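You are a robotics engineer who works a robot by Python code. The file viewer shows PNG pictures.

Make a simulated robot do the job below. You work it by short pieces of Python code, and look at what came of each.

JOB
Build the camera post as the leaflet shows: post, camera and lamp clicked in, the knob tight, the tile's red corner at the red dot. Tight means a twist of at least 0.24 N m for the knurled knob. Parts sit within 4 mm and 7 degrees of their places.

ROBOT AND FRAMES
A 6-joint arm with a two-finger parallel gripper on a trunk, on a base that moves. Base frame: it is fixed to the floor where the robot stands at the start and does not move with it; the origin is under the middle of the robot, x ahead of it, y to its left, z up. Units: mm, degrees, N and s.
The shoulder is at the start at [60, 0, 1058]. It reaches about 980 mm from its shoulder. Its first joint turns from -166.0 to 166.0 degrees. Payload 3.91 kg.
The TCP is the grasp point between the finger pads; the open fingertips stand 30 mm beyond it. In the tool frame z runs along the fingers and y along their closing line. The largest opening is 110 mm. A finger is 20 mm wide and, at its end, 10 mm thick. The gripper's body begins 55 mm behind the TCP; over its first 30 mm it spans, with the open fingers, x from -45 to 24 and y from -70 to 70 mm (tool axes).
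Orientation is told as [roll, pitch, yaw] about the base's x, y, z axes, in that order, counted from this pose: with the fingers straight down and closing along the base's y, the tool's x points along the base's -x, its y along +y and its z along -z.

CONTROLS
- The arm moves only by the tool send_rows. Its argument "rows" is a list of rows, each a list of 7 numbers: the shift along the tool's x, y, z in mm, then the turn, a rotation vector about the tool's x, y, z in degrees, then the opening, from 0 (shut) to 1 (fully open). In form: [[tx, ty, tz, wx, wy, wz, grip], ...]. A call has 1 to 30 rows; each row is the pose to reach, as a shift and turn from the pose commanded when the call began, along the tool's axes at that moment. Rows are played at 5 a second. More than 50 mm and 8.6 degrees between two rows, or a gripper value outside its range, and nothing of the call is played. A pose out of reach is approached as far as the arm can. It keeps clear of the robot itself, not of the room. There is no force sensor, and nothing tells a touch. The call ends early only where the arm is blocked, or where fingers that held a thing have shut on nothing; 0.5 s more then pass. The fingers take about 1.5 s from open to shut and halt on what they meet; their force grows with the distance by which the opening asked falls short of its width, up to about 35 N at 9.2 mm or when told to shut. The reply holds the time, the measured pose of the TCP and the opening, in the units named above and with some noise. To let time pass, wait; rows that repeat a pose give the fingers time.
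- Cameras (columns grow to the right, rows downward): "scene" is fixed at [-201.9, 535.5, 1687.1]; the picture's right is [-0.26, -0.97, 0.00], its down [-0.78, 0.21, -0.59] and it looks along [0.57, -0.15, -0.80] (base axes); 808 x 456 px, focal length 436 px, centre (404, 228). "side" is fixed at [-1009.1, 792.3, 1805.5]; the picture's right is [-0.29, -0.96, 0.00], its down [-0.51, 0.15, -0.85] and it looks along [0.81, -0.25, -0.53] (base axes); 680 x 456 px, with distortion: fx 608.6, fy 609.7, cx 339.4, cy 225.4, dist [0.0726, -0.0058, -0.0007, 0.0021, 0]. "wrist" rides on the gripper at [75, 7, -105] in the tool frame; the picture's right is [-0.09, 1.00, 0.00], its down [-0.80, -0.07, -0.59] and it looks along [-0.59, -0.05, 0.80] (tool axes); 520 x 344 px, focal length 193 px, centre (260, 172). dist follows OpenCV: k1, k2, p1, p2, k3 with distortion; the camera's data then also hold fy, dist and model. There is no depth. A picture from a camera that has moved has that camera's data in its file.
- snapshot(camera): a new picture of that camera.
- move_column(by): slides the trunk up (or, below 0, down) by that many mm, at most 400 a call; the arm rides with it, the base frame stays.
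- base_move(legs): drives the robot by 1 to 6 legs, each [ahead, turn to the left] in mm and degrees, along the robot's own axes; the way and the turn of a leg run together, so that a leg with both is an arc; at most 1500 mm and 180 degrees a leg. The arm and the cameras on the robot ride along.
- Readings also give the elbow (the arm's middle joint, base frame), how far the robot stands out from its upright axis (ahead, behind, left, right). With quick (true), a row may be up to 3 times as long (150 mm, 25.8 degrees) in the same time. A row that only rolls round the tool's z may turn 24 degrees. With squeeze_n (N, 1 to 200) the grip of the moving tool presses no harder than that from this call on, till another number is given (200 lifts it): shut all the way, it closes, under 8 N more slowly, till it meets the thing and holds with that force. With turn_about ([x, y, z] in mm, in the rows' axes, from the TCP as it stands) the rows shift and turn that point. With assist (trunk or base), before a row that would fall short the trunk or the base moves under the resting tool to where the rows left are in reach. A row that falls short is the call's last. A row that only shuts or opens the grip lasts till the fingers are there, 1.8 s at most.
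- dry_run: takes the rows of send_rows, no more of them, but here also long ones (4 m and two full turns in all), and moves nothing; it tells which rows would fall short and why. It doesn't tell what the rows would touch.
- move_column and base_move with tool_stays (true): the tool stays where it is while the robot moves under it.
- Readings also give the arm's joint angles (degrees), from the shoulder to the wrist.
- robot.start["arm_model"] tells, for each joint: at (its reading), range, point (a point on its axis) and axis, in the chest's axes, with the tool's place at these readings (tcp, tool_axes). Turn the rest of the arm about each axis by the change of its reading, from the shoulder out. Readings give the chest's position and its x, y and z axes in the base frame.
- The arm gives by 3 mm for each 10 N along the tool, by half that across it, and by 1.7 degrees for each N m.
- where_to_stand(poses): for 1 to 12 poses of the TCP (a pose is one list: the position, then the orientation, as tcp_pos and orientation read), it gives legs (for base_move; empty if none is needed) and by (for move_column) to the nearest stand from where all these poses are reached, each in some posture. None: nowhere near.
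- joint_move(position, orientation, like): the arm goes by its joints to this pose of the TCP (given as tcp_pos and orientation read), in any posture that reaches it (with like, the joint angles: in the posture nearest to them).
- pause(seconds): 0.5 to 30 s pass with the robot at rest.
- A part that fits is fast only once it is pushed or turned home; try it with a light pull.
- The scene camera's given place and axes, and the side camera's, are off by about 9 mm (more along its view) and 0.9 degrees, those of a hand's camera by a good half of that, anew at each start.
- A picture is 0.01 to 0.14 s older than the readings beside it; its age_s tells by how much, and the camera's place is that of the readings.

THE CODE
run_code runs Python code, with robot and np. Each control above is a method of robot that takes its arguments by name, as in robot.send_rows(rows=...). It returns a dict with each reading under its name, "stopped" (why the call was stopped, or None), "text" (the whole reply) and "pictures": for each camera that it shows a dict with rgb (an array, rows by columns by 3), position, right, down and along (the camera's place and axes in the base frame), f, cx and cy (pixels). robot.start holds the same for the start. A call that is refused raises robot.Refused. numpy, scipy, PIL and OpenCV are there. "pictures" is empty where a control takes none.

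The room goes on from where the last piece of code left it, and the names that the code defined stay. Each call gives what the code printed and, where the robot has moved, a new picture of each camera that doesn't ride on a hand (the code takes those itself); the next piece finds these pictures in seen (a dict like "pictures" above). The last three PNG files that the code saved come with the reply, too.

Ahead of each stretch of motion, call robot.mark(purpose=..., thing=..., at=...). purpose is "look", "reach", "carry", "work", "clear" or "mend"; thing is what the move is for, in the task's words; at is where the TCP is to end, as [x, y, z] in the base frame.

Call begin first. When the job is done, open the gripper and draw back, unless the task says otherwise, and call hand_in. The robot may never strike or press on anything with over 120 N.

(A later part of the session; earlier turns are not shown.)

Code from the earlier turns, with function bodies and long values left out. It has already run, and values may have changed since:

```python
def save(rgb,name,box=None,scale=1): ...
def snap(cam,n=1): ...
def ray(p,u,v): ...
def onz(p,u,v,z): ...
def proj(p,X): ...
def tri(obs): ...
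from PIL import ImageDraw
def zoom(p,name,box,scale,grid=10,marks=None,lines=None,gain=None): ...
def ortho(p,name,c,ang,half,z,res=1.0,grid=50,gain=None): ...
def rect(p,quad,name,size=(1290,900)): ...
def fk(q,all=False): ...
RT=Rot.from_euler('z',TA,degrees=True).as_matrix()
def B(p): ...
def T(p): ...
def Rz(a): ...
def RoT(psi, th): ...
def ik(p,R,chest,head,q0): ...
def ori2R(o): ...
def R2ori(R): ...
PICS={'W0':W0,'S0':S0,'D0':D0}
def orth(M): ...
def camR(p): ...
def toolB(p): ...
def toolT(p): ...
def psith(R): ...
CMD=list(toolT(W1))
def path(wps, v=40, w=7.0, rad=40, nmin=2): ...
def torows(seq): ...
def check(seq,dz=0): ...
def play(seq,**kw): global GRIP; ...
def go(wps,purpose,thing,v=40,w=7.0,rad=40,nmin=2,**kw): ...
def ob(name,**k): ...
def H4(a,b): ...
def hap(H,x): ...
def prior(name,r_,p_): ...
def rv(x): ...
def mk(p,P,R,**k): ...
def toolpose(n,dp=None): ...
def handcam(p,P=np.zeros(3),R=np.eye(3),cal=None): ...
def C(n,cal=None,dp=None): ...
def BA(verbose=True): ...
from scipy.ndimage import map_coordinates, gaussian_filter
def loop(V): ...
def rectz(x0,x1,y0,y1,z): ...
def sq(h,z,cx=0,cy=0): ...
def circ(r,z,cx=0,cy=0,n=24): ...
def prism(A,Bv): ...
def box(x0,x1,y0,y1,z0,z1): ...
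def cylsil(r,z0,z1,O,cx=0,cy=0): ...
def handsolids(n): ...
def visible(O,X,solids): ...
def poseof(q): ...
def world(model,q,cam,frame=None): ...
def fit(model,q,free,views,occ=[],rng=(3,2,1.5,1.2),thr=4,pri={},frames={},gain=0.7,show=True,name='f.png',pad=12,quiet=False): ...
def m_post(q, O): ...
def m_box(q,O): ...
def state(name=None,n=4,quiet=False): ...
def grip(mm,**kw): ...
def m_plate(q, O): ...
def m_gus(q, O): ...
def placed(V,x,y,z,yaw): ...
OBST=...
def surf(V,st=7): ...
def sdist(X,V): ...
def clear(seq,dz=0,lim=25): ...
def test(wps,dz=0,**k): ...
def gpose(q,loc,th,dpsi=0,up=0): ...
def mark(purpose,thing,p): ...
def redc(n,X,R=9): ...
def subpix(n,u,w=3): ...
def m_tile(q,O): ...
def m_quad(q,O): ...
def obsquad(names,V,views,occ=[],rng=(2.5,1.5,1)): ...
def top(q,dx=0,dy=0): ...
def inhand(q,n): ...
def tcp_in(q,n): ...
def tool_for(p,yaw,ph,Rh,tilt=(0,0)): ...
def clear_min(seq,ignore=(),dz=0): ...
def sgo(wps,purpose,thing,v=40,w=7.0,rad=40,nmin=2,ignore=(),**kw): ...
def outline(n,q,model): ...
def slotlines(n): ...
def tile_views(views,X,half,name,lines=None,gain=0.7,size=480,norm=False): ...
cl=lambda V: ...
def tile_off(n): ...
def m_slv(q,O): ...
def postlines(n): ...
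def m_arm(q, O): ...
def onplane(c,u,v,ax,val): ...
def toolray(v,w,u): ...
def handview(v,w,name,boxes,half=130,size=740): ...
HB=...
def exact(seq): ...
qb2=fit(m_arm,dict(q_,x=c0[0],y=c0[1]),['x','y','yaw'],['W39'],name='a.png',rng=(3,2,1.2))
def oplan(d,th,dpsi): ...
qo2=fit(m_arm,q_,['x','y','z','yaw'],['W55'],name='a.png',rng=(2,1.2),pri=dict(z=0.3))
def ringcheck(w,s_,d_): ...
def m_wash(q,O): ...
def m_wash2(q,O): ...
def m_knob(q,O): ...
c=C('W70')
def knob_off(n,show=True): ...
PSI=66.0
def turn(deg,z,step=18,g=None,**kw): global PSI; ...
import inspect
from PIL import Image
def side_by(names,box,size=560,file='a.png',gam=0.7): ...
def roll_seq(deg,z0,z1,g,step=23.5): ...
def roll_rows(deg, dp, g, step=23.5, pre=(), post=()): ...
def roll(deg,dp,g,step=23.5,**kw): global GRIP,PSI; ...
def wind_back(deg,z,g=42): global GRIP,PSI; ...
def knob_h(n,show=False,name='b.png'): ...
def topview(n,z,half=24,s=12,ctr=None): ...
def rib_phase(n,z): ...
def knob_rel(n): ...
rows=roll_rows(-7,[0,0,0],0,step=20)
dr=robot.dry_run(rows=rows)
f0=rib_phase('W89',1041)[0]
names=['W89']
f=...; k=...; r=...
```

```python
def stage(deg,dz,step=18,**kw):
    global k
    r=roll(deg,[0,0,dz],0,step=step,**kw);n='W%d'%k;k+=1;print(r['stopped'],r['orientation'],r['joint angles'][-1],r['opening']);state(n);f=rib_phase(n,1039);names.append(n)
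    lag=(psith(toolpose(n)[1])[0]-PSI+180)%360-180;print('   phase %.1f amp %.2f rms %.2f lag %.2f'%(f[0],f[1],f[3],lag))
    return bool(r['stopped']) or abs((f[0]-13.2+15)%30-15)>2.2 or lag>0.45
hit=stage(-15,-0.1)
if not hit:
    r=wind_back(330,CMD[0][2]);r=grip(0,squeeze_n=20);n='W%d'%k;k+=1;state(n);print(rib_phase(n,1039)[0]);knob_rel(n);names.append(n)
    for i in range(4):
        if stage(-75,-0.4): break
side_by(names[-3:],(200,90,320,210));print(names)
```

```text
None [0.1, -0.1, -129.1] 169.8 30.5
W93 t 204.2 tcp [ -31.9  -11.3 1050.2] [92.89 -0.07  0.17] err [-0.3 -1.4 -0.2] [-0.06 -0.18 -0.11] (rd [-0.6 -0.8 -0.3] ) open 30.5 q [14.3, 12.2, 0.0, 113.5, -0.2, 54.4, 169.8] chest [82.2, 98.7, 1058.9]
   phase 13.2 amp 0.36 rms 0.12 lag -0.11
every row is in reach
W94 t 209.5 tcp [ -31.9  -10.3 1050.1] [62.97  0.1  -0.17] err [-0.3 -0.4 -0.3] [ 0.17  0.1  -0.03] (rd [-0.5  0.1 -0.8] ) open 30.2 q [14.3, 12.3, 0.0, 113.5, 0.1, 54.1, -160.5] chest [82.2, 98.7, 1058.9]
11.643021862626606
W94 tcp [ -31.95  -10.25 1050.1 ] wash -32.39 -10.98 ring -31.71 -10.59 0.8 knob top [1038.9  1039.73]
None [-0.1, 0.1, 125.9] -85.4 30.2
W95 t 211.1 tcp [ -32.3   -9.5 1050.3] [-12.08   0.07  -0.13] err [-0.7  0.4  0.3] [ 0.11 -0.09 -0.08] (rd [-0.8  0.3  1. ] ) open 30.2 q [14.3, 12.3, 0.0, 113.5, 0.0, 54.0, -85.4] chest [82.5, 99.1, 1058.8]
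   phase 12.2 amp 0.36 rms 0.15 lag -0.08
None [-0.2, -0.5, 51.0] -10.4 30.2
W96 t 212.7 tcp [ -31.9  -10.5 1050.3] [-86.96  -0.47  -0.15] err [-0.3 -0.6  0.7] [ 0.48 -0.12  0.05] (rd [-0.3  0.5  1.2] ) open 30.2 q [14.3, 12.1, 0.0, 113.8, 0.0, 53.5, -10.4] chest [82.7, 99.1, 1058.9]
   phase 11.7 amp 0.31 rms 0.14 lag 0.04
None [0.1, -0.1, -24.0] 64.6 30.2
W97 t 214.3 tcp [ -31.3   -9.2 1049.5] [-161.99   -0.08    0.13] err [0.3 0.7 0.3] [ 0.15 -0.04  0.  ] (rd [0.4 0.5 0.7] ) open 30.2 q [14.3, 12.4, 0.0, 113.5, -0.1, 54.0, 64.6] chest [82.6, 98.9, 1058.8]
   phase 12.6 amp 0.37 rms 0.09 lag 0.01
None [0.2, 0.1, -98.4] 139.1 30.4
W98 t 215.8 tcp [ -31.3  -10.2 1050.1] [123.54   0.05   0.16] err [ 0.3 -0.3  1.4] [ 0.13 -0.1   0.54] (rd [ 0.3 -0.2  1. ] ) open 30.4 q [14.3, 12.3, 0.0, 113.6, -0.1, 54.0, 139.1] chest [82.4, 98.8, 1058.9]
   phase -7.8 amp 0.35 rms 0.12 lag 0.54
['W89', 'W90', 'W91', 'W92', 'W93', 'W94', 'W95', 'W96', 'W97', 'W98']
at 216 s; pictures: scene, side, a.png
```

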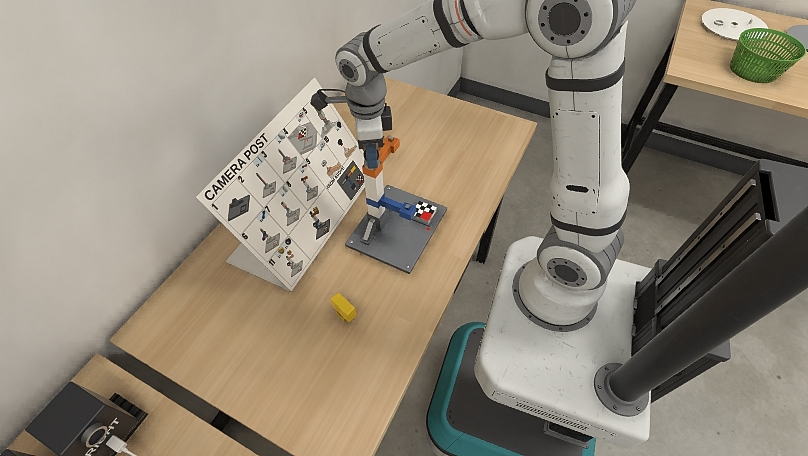

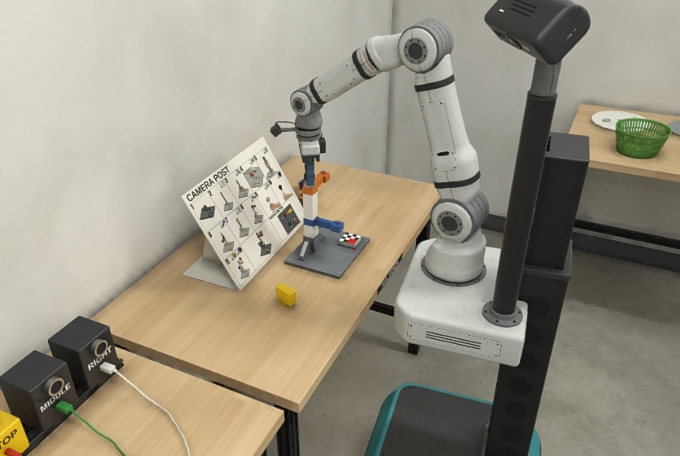

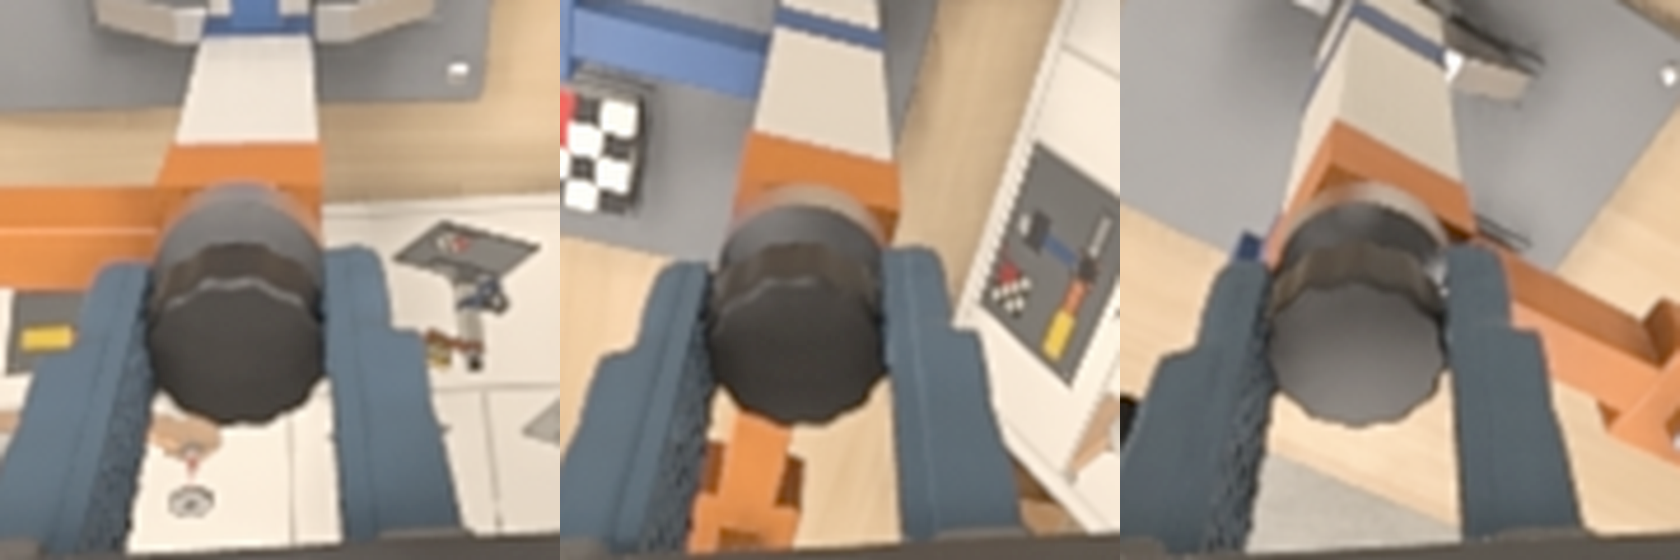

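```python
stage(-26,0.3,step=7,squeeze_n=32)
for i in range(3):
    p=robot.snapshot(camera='wrist');print({kk:p[kk] for kk in p if kk in('orientation','tcp_pos','clock')}, psith(RT.T@toolB(p['pictures']['wrist'])[1]))
print(PSI);side_by(names[-3:],(200,90,320,210))
```

```text
None [-0.1, 0.1, -123.9] 164.2 30.2
W99 t 217.0 tcp [ -31.3  -10.7 1050.1] [98.17  0.11 -0.04] err [ 0.3 -0.8  1. ] [0.1  0.05 1.17] (rd [ 0.2 -1.1  0.5] ) open 30.2 q [14.4, 12.3, 0.0, 113.6, 0.1, 54.0, 164.2] chest [82.3, 98.6, 1058.9]
   phase 5.4 amp 0.36 rms 0.08 lag 1.17
{} [98.24  0.12  0.03]
{} [98.24  0.12  0.03]
{} [98.24  0.12  0.03]
-263.0
at 217 s; pictures: scene, side, a.png
```

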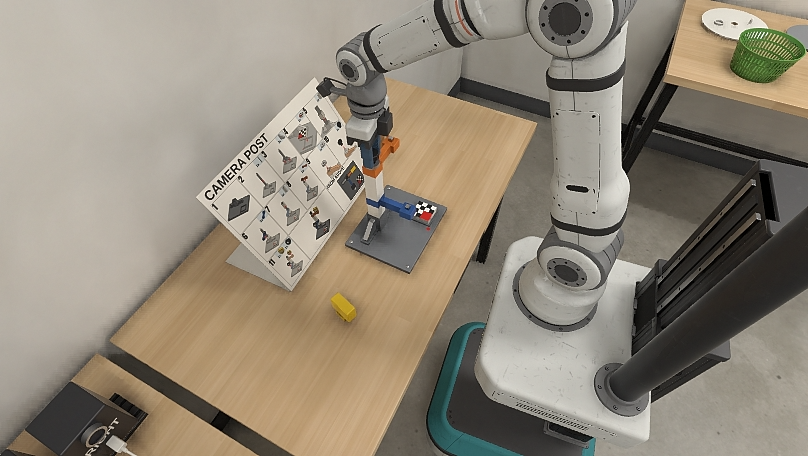

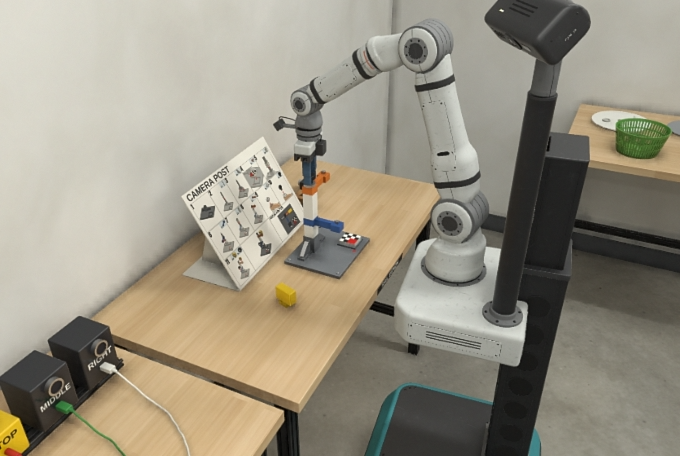

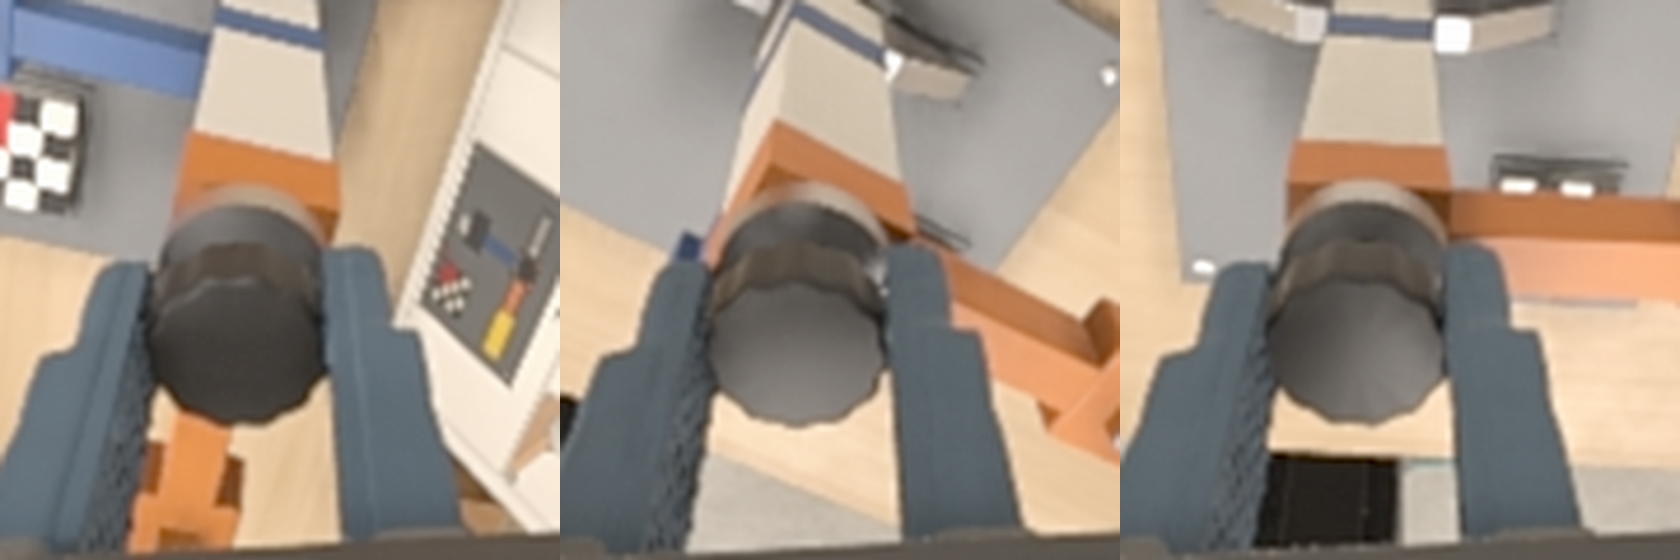

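```python
PICS['S99']=snap('scene',8);PICS['D99']=snap('side',8)
def seen_in(X):
    out=[]
    for n in PICS:
        if n[0]!='W' or n=='Wtmp': continue
        c=C(n);d=np.array(X)-c['position']
        if d@c['along']<20: continue
        u=proj(c,np.array([X],float))[0]
        if 8<u[0]<512 and 8<u[1]<336 and visible(c['position'],np.array([X],float),handsolids(n))[0]: out.append((n,int(d@c['along']),int(np.linalg.norm(d)),u.round().astype(int).tolist()))
    return out
print(seen_in([305,187,810]));print(seen_in([-275,-58,820]))
print({k_:np.shape(v) for k_,v in OBST.items()})
```

```text
[('W1', 482, 663, [78, 178]), ('W2', 340, 488, [79, 92]), ('W4', 371, 399, [207, 117]), ('W5', 307, 328, [198, 137]), ('W6', 469, 571, [127, 188]), ('W7', 458, 566, [121, 191]), ('W29', 218, 342, [28, 156]), ('W32', 495, 598, [182, 68]), ('W33', 466, 578, [176, 59]), ('W34', 442, 563, [170, 50]), ('W45', 232, 289, [400, 140]), ('W46', 195, 260, [429, 158]), ('W47', 194, 259, [429, 158]), ('W60', 156, 213, [86, 123]), ('W61', 128, 192, [49, 140]), ('W62', 129, 193, [48, 142]), ('W76', 304, 536, [13, 42]), ('W96', 461, 572, [119, 182]), ('W98', 332, 527, [482, 86])]
[('W1', 341, 398, [335, 83]), ('W6', 288, 417, [417, 46]), ('W7', 281, 407, [416, 46]), ('W8', 246, 373, [442, 49]), ('Wp984', 237, 364, [448, 49]), ('Wp977', 235, 363, [450, 50]), ('Wp972', 235, 363, [450, 50]), ('Wpull', 236, 363, [450, 50]), ('W40', 383, 463, [137, 127]), ('W41', 336, 423, [119, 131]), ('W42', 250, 353, [69, 151]), ('W43', 243, 348, [64, 152]), ('W44', 243, 347, [64, 153]), ('W53', 115, 164, [417, 54]), ('W54', 86, 134, [472, 79]), ('W55', 87, 135, [468, 80]), ('W73', 463, 505, [178, 157]), ('W74', 439, 482, [174, 164]), ('W75', 435, 478, [173, 166]), ('W76', 410, 462, [358, 153]), ('W78', 352, 449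, [122, 109]), ('W79', 419, 468, [164, 163]), ('W80', 419, 468, [164, 163]), ('W81', 419, 468, [164, 163]), ('W82', 350, 447, [121, 109]), ('W83', 367, 452, [129, 125]), ('W84', 432, 472, [175, 171]), ('W85', 433, 473, [176, 171]), ('W87', 365, 451, [129, 124]), ('W88', 430, 470, [175, 172]), ('W89', 430, 470, [175, 172]), ('W90', 407, 456, [356, 158]), ('W92', 324, 436, [109, 87]), ('W93', 362, 448, [128, 124]), ('W94', 430, 469, [176, 173]), ('W95', 458, 473, [306, 190]), ('W96', 295, 418, [414, 56]), ('W98', 285, 423, [96, 40]), ('W99', 350, 444, [121, 113])]
{'table': (8, 3), 'plate': (8, 3), 'socket': (8, 3), 'slots': (8, 3), 'post': (8, 3), 'stud': (8, 3), 'leaf': (8, 3), 'block': (8, 3), 'wall': (8, 3), 'camera': (8, 3), 'lamp': (8, 3), 'gL': (10, 3), 'gR': (10, 3), 'tile': (8, 3), 'leafbase': (8, 3), 'leafstand': (6, 3), 'short': (8, 3), 'blue0': (8, 3), 'blue1': (8, 3), 'blue2': (8, 3), 'blue3': (8, 3), 'long': (8, 3), 'orange0': (8, 3), 'orange1': (8, 3), 'orange2': (8, 3), 'orange3': (8, 3), 'washer': (48, 3)}
at 217 s; pictures: none, as the robot has not moved
```

```python
tile_views(['W5','W29','W45','W46','W60','W61'],[305,187,803],48,'a.png',gain=0.5)
tile_views(['W1','W42','W53','W54','W8','W95'],[-275,-58,810],52,'b.png',gain=1.0)
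```

```text
at 217 s; pictures: a.png, b.png
```

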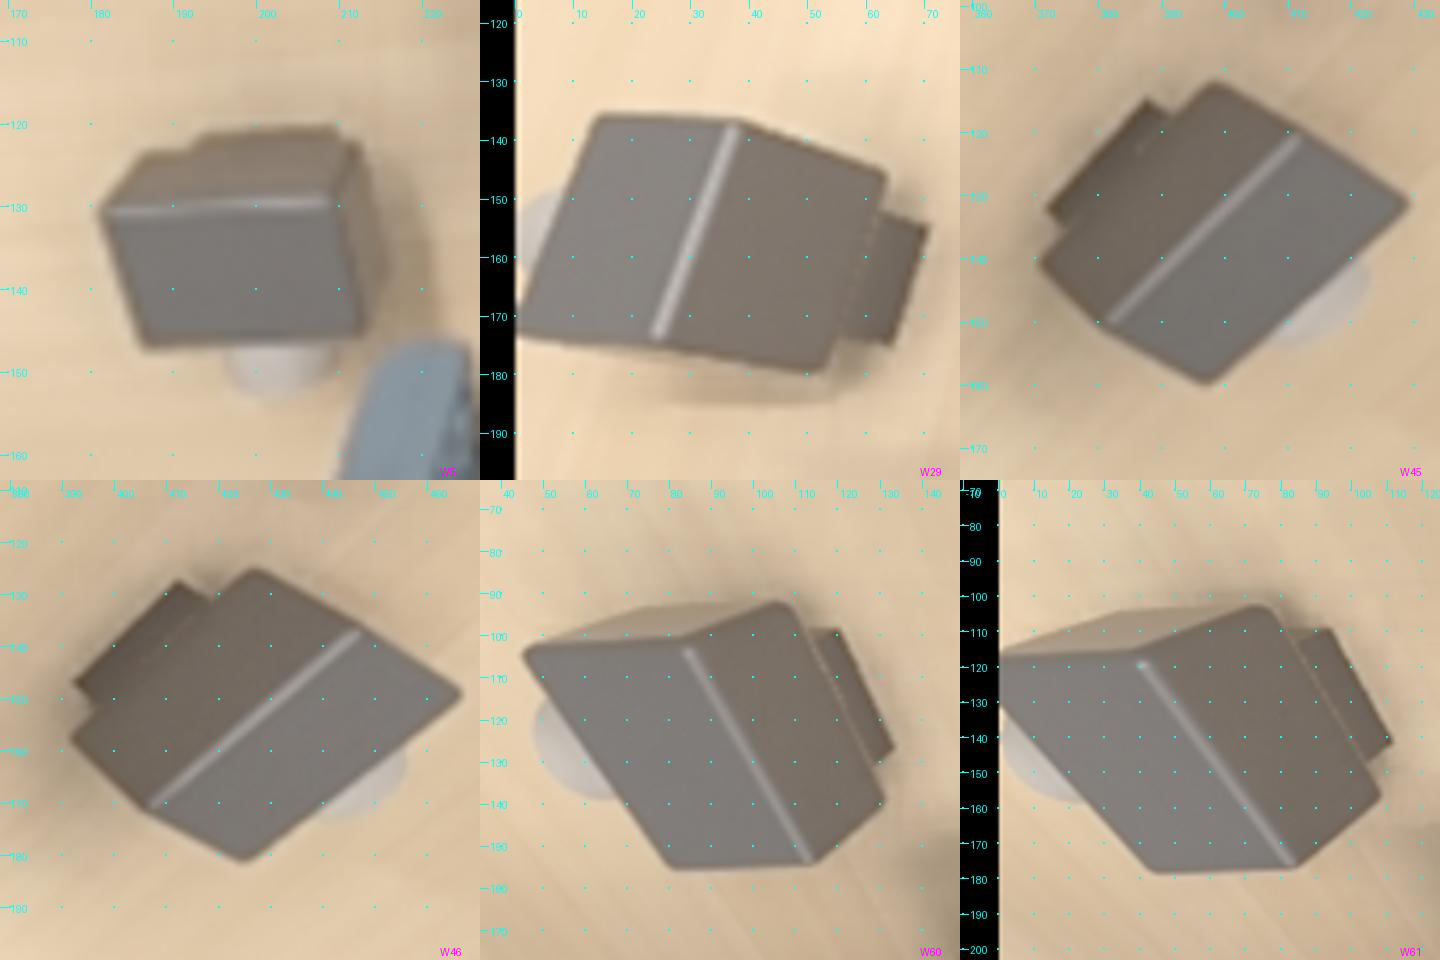

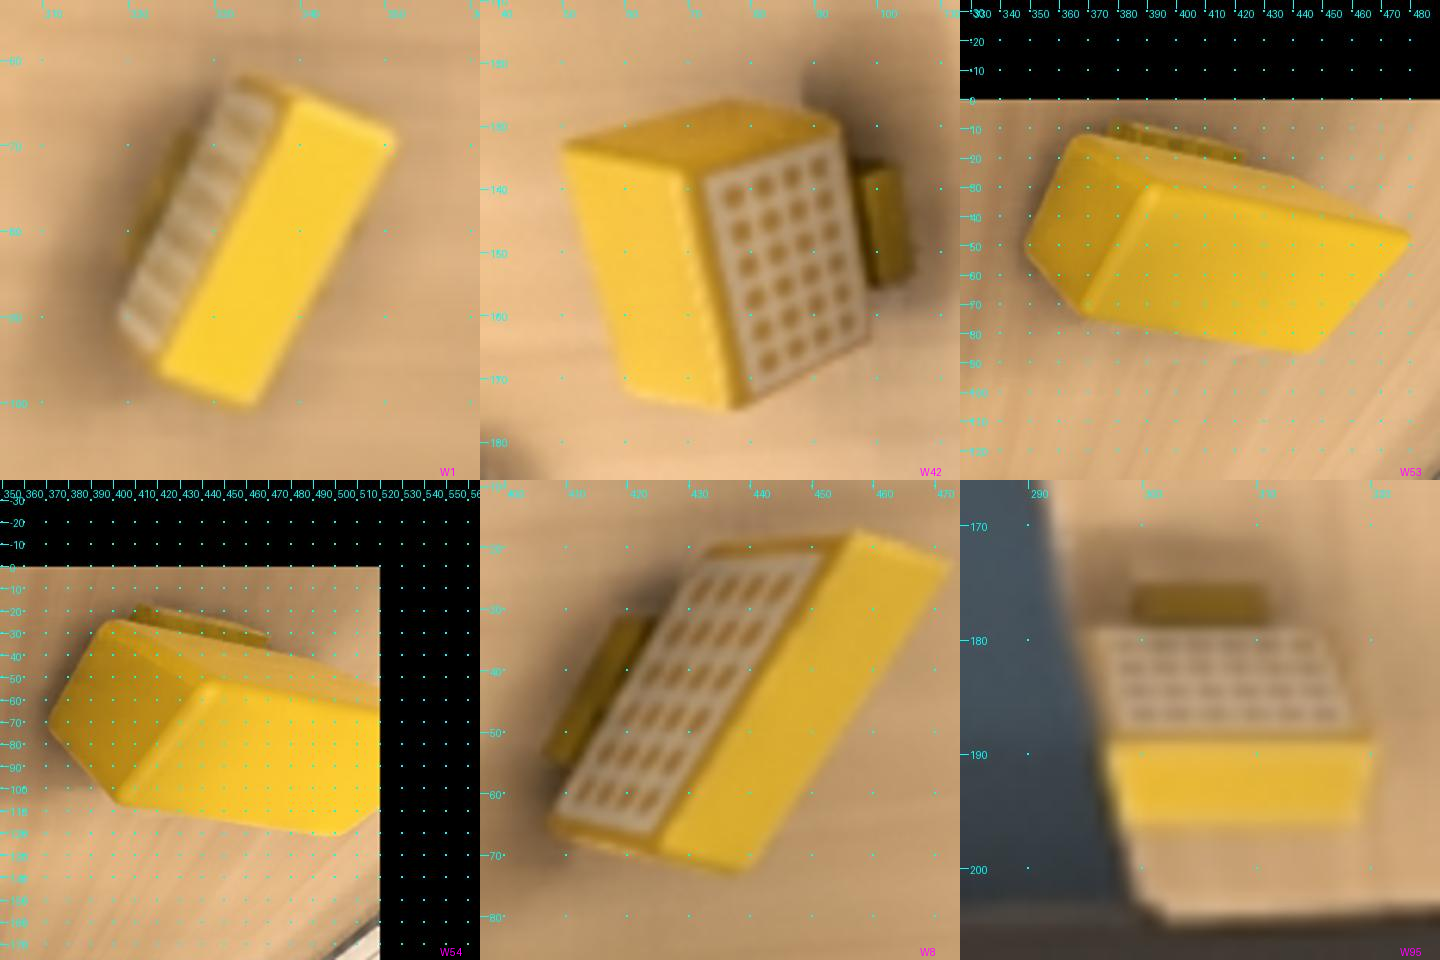

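```python
def m_head(q,O):  # origin: foot centre; front (lens / lit face) along -y
    E,S=box(-q['fa'],q['fa'],-q['fb'],q['fb'],0,q['hf']);e,s_=box(-q['a']+q['ox'],q['a']+q['ox'],-q['b']+q['oy'],q['b']+q['oy'],q['hf'],q['H'])
    return E+e,[S,s_]
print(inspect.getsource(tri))
c=C('W5');print([onz(c,u,817.6).round(1) for u in [(181,130.5),(208.5,129),(213,145),(186.5,147.5)]])
c=C('W1');print([onz(c,u,832).round(1) for u in [(339,64),(351.5,69),(334.5,100.5),(323.5,96.5)]])
```

```text
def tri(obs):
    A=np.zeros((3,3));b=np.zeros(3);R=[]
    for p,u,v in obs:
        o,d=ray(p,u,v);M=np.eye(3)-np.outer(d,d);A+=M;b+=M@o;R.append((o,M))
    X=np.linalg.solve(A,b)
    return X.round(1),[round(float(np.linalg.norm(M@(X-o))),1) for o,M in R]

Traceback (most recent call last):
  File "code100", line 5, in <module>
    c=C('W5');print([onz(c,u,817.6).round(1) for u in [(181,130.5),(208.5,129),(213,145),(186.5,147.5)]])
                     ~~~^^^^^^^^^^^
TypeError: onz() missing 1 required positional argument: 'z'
at 217 s; pictures: none, as the robot has not moved
```

```python
def guess(n,us,z):
    c=C(n);V=np.array([onz(c,u[0],u[1],z) for u in us]);print(V.round(1));return V
V=guess('W5',[(181,130.5),(208.5,129),(213,145),(186.5,147.5)],817.6)
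d=(V[1]-V[0]+V[2]-V[3])/2;e=(V[3]-V[0]+V[2]-V[1])/2;print(V.mean(0),np.degrees(np.arctan2(d[1],d[0])),np.linalg.norm(d),np.linalg.norm(e))
qc=dict(x=V.mean(0)[0],y=V.mean(0)[1],z=779,yaw=np.degrees(np.arctan2(d[1],d[0])),fa=13,fb=13,hf=10,a=np.linalg.norm(d)/2,b=np.linalg.norm(e)/2,H=38.6,ox=0,oy=0)
qc=fit(m_head,qc,['x','y','yaw','a','b','H','hf','fa','fb'],['W5','W29','W45','W46','W60','W61'],rng=(4,3,2,1.5,1.2),name='a.png',gain=0.5)
V=guess('W1',[(339,64),(351.5,69),(334.5,100.5),(323.5,96.5)],832)
d=(V[1]-V[0]+V[2]-V[3])/2;e=(V[3]-V[0]+V[2]-V[1])/2;print(V.mean(0),np.degrees(np.arctan2(e[1],e[0])),np.linalg.norm(d),np.linalg.norm(e))
qL=dict(x=V.mean(0)[0],y=V.mean(0)[1],z=779,yaw=np.degrees(np.arctan2(e[1],e[0])),fa=14,fb=13,hf=10,a=np.linalg.norm(e)/2,b=np.linalg.norm(d)/2,H=53,ox=0,oy=0)
qL=fit(m_head,qL,['x','y','yaw','a','b','H','hf','fa','fb'],['W1','W42','W53','W54','W8','W95'],rng=(5,4,3,2,1.5,1.2),name='b.png',gain=1.0)
```

```text
[[324.4 171.3 817.6]
 [282.1 172.5 817.6]
 [281.6 199.8 817.6]
 [325.1 200.5 817.6]]
[303.32242418 186.02311881 817.6       ] 179.67629594785402 42.93277557130958 28.288277796899653
x=302.88(0.03) y=183.61(0.09) yaw=178.89(0.08) a=22.00(0.02) b=15.07(0.04) H=41.47(0.07) hf=13.85(0.10) fa=12.94(0.08) fb=11.51(0.10) | n 1231 med px 0.3
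[[-269.4  -88.8  832. ]
 [-291.9  -82.4  832. ]
 [-277.3  -31.3  832. ]
 [-255.9  -37.4  832. ]]
[-273.61350052  -59.95705453  832.        ] 74.68238515491494 22.836506798042578 53.10578510439874
x=-274.39(0.02) y=-60.18(0.04) yaw=73.49(0.05) a=27.77(0.04) b=11.39(0.02) H=49.79(0.05) hf=13.23(0.09) fa=14.07(0.14) fb=12.30(0.03) | n 1239 med px 0.26
at 217 s; pictures: a.png, b.png
```

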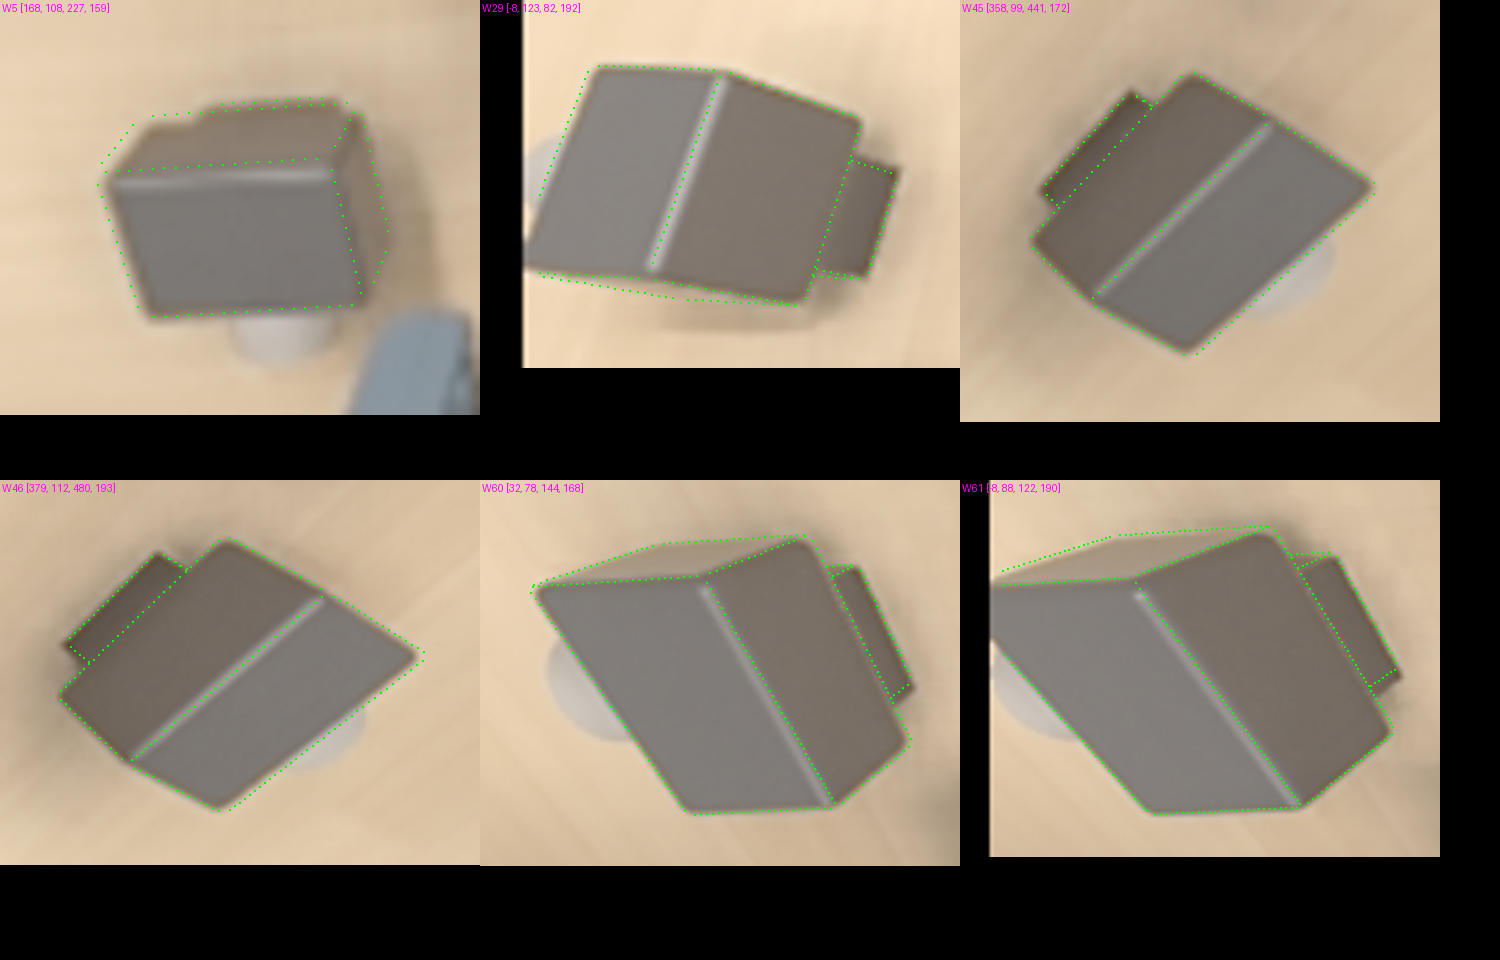

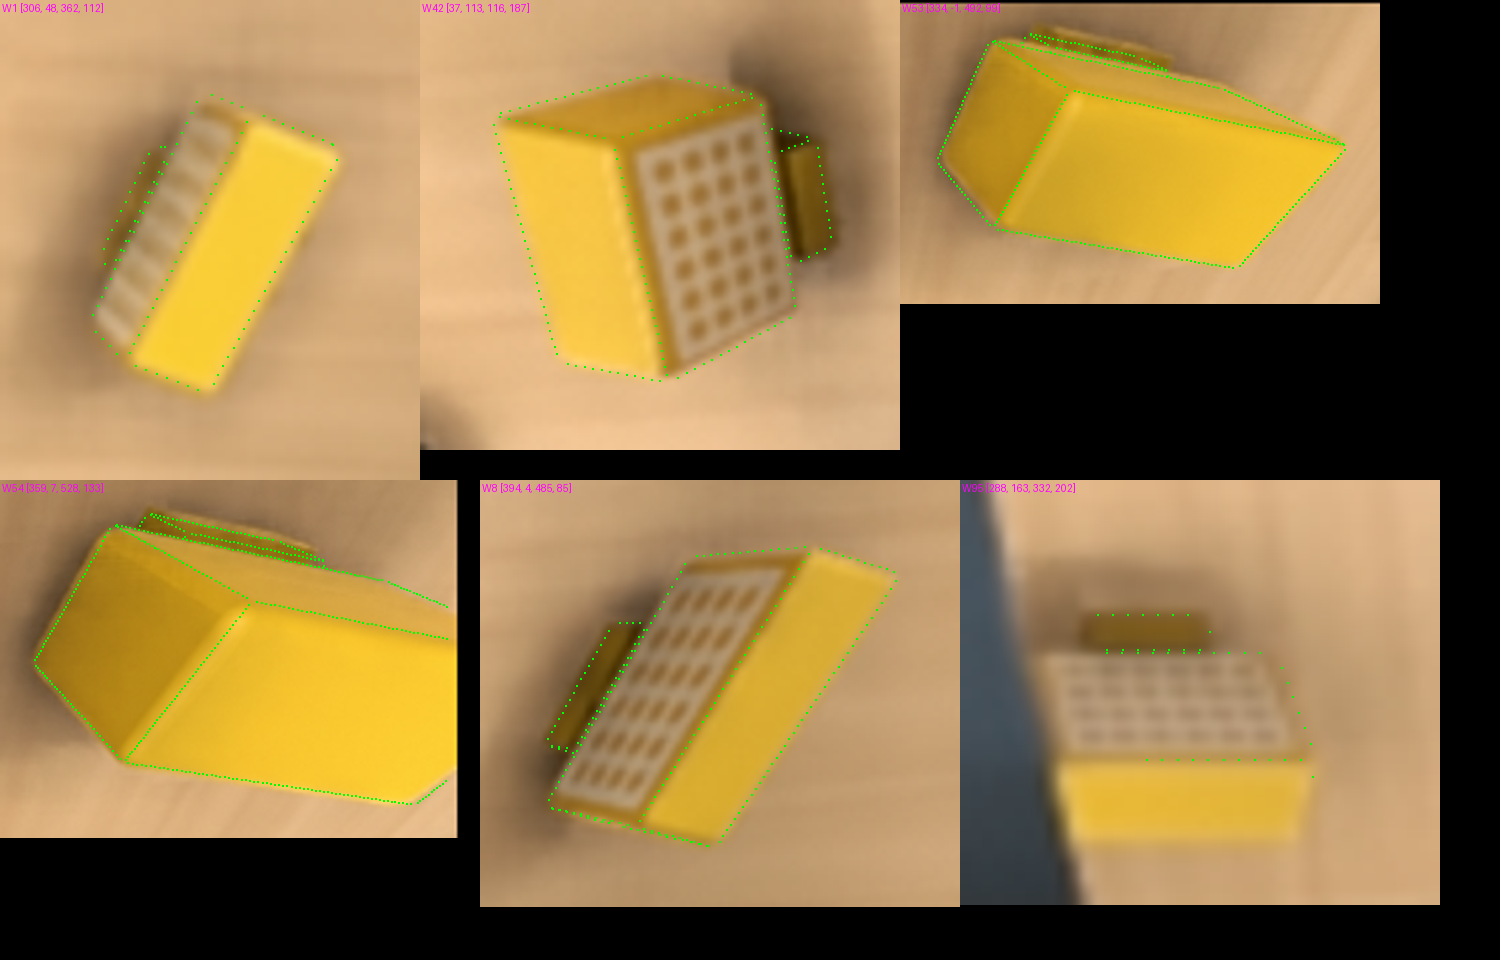

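```python
print(OBST['leaf'].round(0))
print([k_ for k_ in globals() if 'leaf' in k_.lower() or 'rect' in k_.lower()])
Image.fromarray(np.hstack([PICS['W96']['rgb'],PICS['W97']['rgb']]).astype(np.uint8)).resize((1560,516),Image.LANCZOS).save('a.png')
```

```text
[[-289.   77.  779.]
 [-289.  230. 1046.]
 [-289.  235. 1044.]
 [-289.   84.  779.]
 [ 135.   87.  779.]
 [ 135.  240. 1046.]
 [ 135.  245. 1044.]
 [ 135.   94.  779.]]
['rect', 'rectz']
at 217 s; pictures: a.png
```

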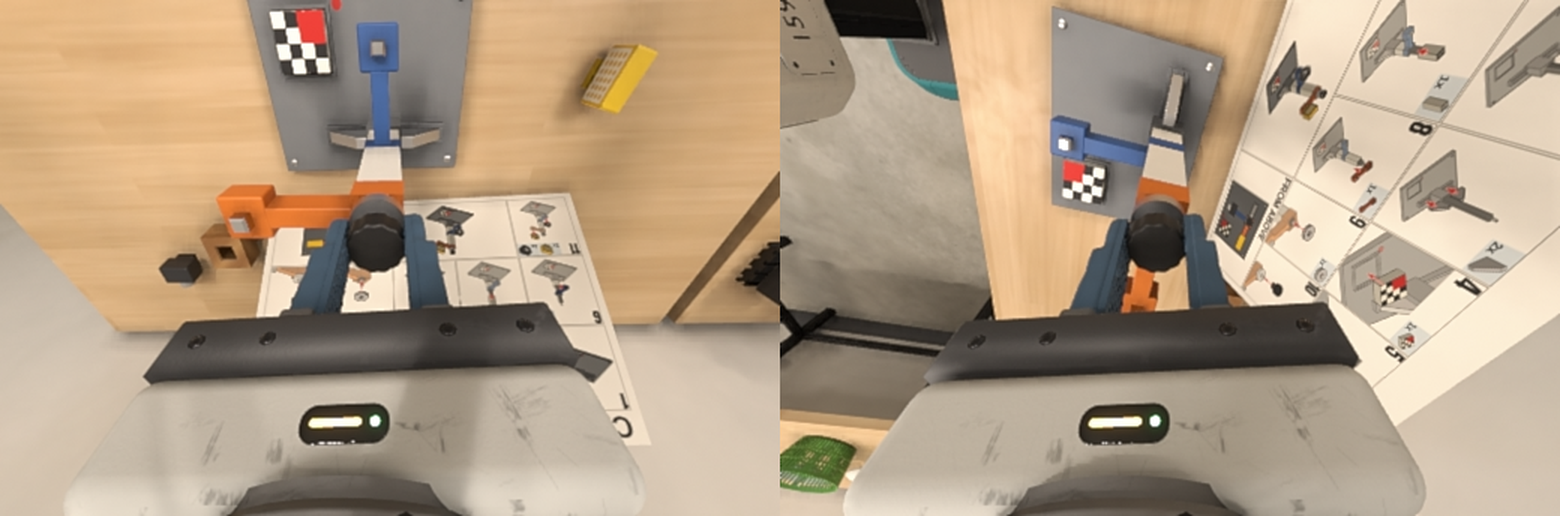

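```python
Lf=OBST['leaf'];o=Lf[0];ex=(Lf[4]-Lf[0]);ex/=np.linalg.norm(ex);ey=(Lf[1]-Lf[0]);ey/=np.linalg.norm(ey)
def leafview(n,u0,u1,v0,v1,s=5):
    c=C(n);uu,vv=np.meshgrid(np.arange(u0,u1,1/s),np.arange(v1,v0,-1/s));X=o+uu.reshape(-1,1)*ex+vv.reshape(-1,1)*ey
    u=proj(c,X)-0.5;im=255*(np.asarray(PICS[n]['rgb'],float)/255)**0.8
    a=np.stack([map_coordinates(im[...,k_],[u[:,1],u[:,0]],order=3,mode='constant') for k_ in range(3)],-1).reshape(uu.shape+(3,))
    t=Image.fromarray(np.clip(a,0,255).astype(np.uint8));ImageDraw.Draw(t).text((2,2),n,fill=(255,0,255));return np.array(t)
def best(u,v,k_=3):
    X=o+u*ex+v*ey;sc=[]
    for n,_,_,_ in seen_in(X):
        c=C(n);p=proj(c,np.array([X,X+ex,X+ey]));J=np.array([p[1]-p[0],p[2]-p[0]]);sv=np.linalg.svd(J)[1]
        P5=np.array([X+a*ex+b*ey for a in(-25,25) for b in(-25,25)]);pp=proj(c,P5)
        if visible(c['position'],P5,handsolids(n)).all() and (pp>0).all() and (pp<[520,344]).all(): sc.append((round(sv[1],2),n))
    return sorted(sc)[::-1][:k_]
rowsI=[]
for u in (55,190,360):
    b=best(u,48,8);print(u,b);rowsI.append(np.hstack([leafview(n,u-50,u+50,3,93) for _,n in (b[0],b[2],b[5])]))
Image.fromarray(np.vstack(rowsI)).save('a.png')
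```

```text
55 [(np.float64(0.56), 'W37'), (np.float64(0.5), 'Wpull'), (np.float64(0.5), 'Wp977'), (np.float64(0.5), 'Wp972'), (np.float64(0.49), 'Wp984'), (np.float64(0.48), 'W8'), (np.float64(0.45), 'W86'), (np.float64(0.43), 'W7')]
190 [(np.float64(0.66), 'W52'), (np.float64(0.65), 'W51'), (np.float64(0.49), 'W97'), (np.float64(0.49), 'W81'), (np.float64(0.49), 'W80'), (np.float64(0.49), 'W79'), (np.float64(0.49), 'W50'), (np.float64(0.48), 'W94')]
360 [(np.float64(0.75), 'W2'), (np.float64(0.61), 'W36'), (np.float64(0.6), 'W35'), (np.float64(0.56), 'W5'), (np.float64(0.54), 'W65'), (np.float64(0.53), 'W95'), (np.float64(0.53), 'W64'), (np.float64(0.5), 'W69')]
at 217 s; pictures: a.png
```

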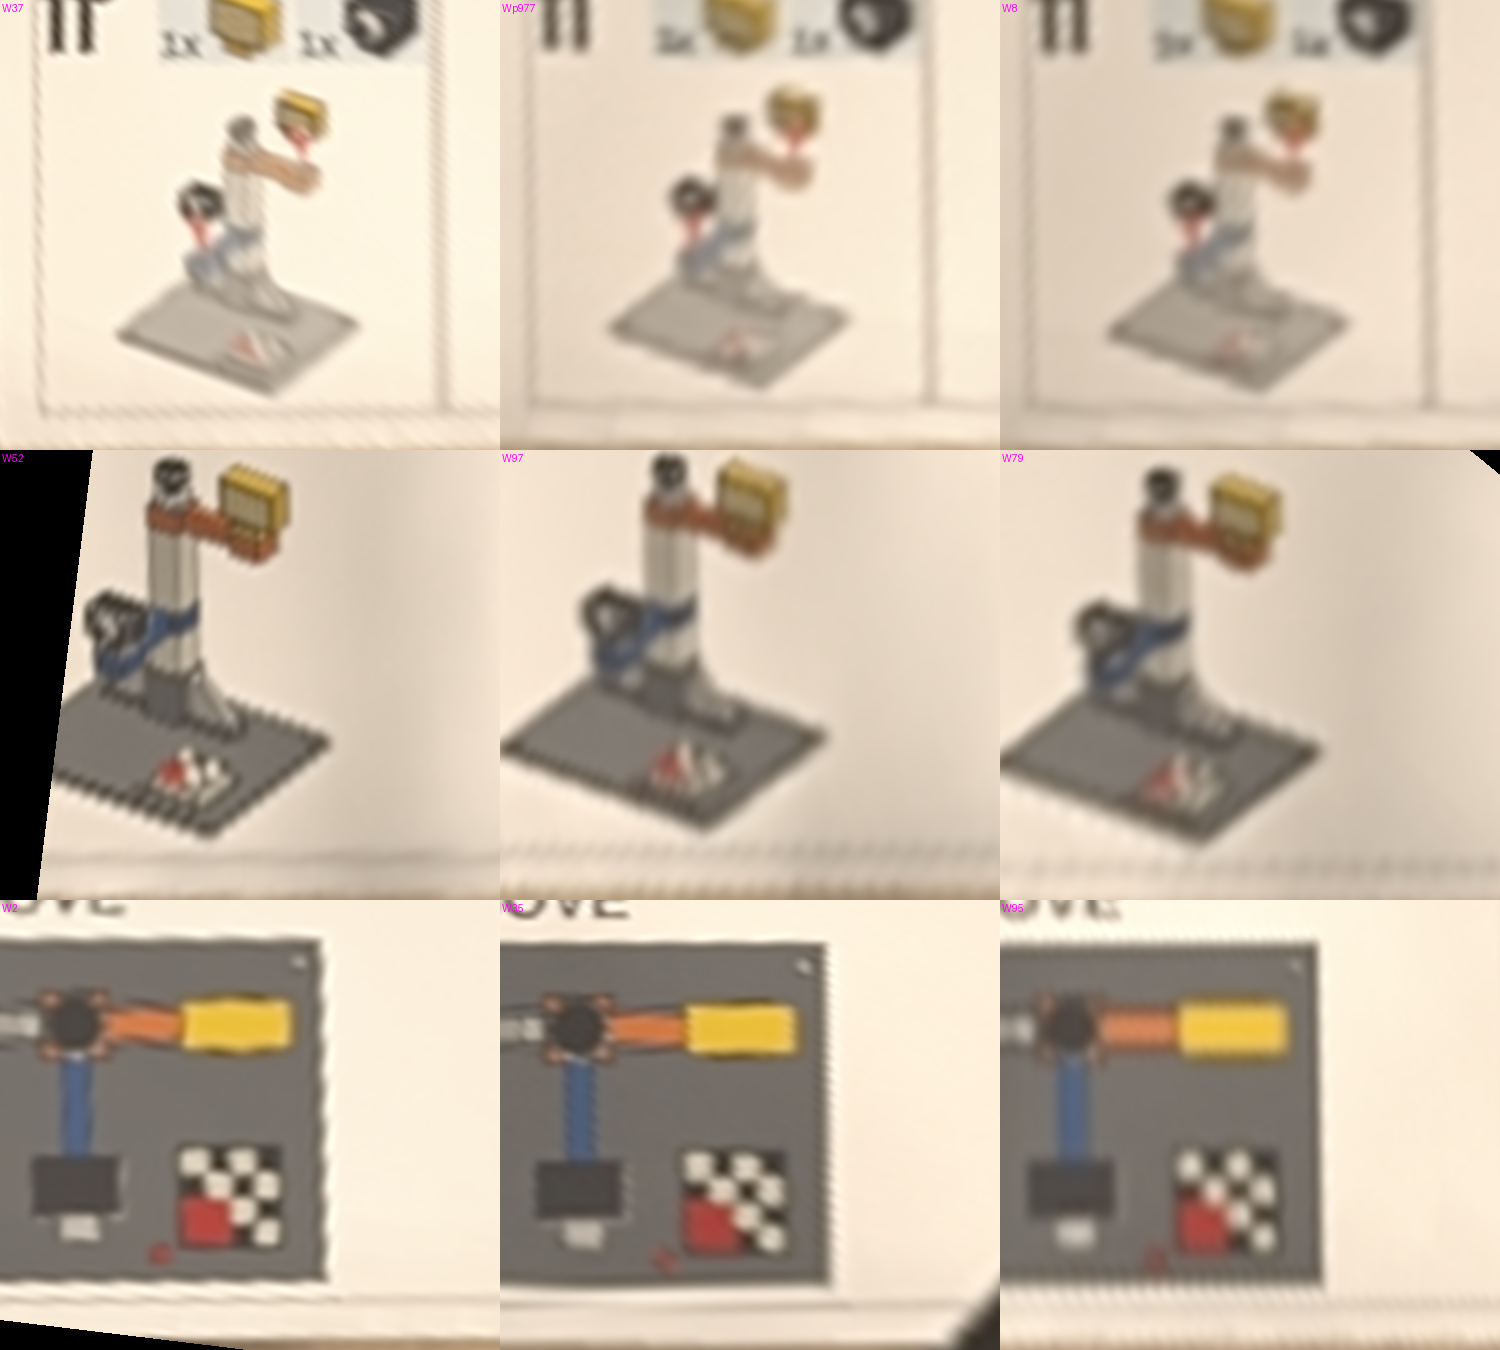

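```python
print({k_:(v.min(0).round(0),v.max(0).round(0)) for k_,v in HB.items()})
HELD=None
OBST['knob']=np.r_[circ(16.3,1012),circ(16.3,1040)]+[-31.5,-10,0]
OBST['camera']=placed(box(-22,22,-15,15,0,42)[1],qc['x'],qc['y'],779,qc['yaw'])
OBST['lamp']=placed(box(-28,28,-11.5,11.5,0,50)[1],qL['x'],qL['y'],779,qL['yaw'])
for th in (0,3,6,10):
    p,R=gpose(qc,[0,0,44],th,dpsi=-90)
    print(th,psith(R));
    wp=[(CMD[0]+[0,0,45],CMD[1],44),(np.array([150,70,1075]),RoT(92,th/2),62),(p-R[:,2]*60,R,62),(p,R,62)]
    try: test(wp)
    except Exception as e: print(e)
    print(robot.dry_run(rows=torows([(x[0],x[1],0.5) for x in wp]))['text'])
```

```text
{'body': (array([ -46.,  -56., -104.]), array([ 24.,  56., -55.])), 'cam': (array([  30.,   -6., -150.]), array([ 104.,   21., -101.])), 'wrist': (array([ -38.,  -38., -197.]), array([  38.,   38., -102.]))}
0 [88.89  0.    0.  ]
rows 16 end q [ 39.  72.   0.  42.  -0.  66. 149.] margin [125.  46.  99.  35. 164.  46.   7.] min|q6| 56.0 err 0.0
clearances: ['finger-table 14@97%', 'finger-post 22@0%', 'finger-stud 3@2%', 'finger-block 19@94%', 'finger-camera 8@88%', 'finger-orange0 22@0%', 'finger-orange1 22@0%', 'finger-washer 14@0%', 'finger-knob -8@0%']
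every row is in reach
3 [88.89  3.    0.  ]
rows 16 end q [ 39.  70.   0.  47.   2.  61. 148.] margin [125.  48.  99.  35. 162.  52.   7.] min|q6| 56.0 err 0.0
clearances: ['finger-table 14@97%', 'finger-post 22@0%', 'finger-stud 3@2%', 'finger-block 19@97%', 'finger-camera 8@88%', 'finger-orange0 22@0%', 'finger-orange1 22@0%', 'finger-washer 14@0%', 'finger-knob -8@0%']
every row is in reach
6 [88.89  6.    0.  ]
rows 16 end q [ 39.  68.   0.  51.   4.  56. 146.] margin [124.  50.  99.  35. 160.  53.   7.] min|q6| 56.0 err 0.0
clearances: ['finger-table 14@97%', 'finger-post 22@0%', 'finger-stud 3@2%', 'finger-block 19@97%', 'finger-camera 8@88%', 'finger-orange0 22@0%', 'finger-orange1 22@0%', 'finger-washer 14@0%', 'finger-knob -8@0%']
every row is in reach
10 [88.89 10.    0.  ]
rows 16 end q [ 40.  66.   0.  56.   7.  50. 144.] margin [124.  52.  99.  35. 157.  55.   7.] min|q6| 50.0 err 0.0
clearances: ['finger-table 13@97%', 'finger-post 22@0%', 'finger-stud 3@2%', 'finger-block 19@94%', 'finger-camera 8@88%', 'finger-orange0 22@0%', 'finger-orange1 22@0%', 'finger-washer 14@0%', 'finger-knob -8@0%']
every row is in reach
at 217 s; pictures: scene, side
```

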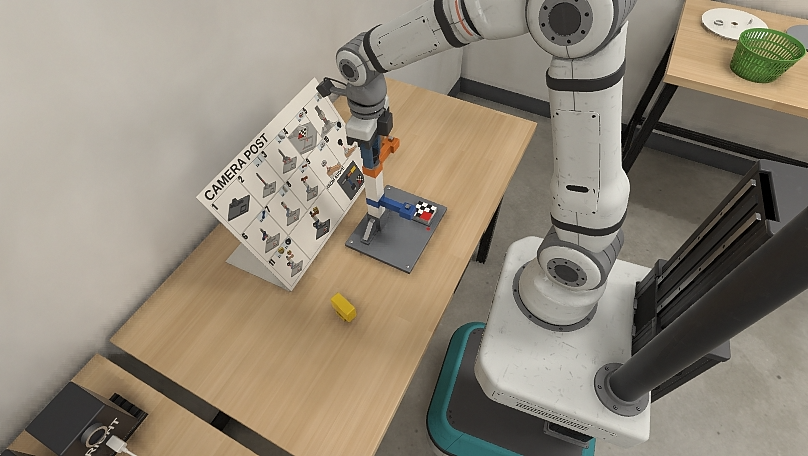

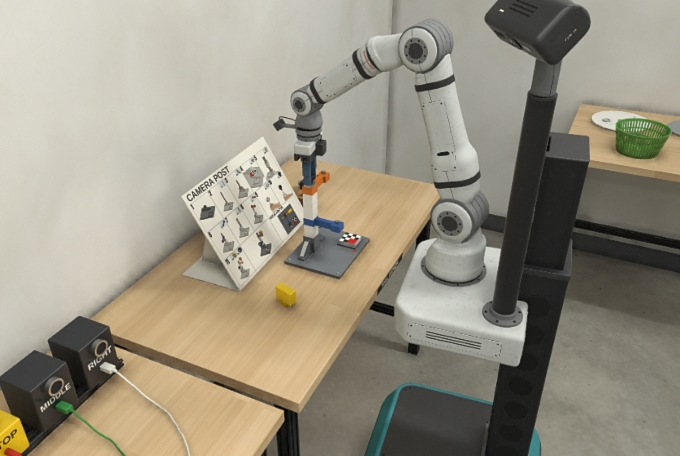

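```python
P,R=toolpose('W99');ls=[]
for k_,V in HB.items():
    lo,hi=V.min(0),V.max(0);E,_=box(lo[0],hi[0],lo[1],hi[1],lo[2],hi[2]);ls+=[np.array(e)@R.T+P for e in E]
tile_views(['S99','D99'],P+[0,0,80],150,'a.png',lines=ls,size=740)
tile_views(['S99','D99'],P+[0,0,80],150,'b.png',size=740)
print(qb2,qo2)
```

```text
{'x': -373.6702196044836, 'y': 83.87155168388902, 'z': 779.0, 'yaw': -101.69998100577162, 'h': 16.144193350197607, 'hi': 12, 'H': 20.10991381888877, 'D': 85.17183024458295, 'e': 14.590836224857604, 'w': 6.9169442749577135, 'zb': 0, 'Hb': 20.28967524722735, 'He': 20.083323284981706, 'p': 5.423010373844039, 'Hp': 9.459592476264126} {'x': -174.43752126867972, 'y': -171.14800559815365, 'z': 774.8692884102718, 'yaw': -2.9110343277165955, 'h': 16.00548879562329, 'hi': 12, 'H': 21.5, 'D': 85.17183024458295, 'e': 14.826398533271226, 'w': 6.9169442749577135, 'zb': 0, 'Hb': 21.5, 'He': 21.5, 'p': 5.423010373844039, 'Hp': 9.459592476264126}
at 217 s; pictures: a.png, b.png
```

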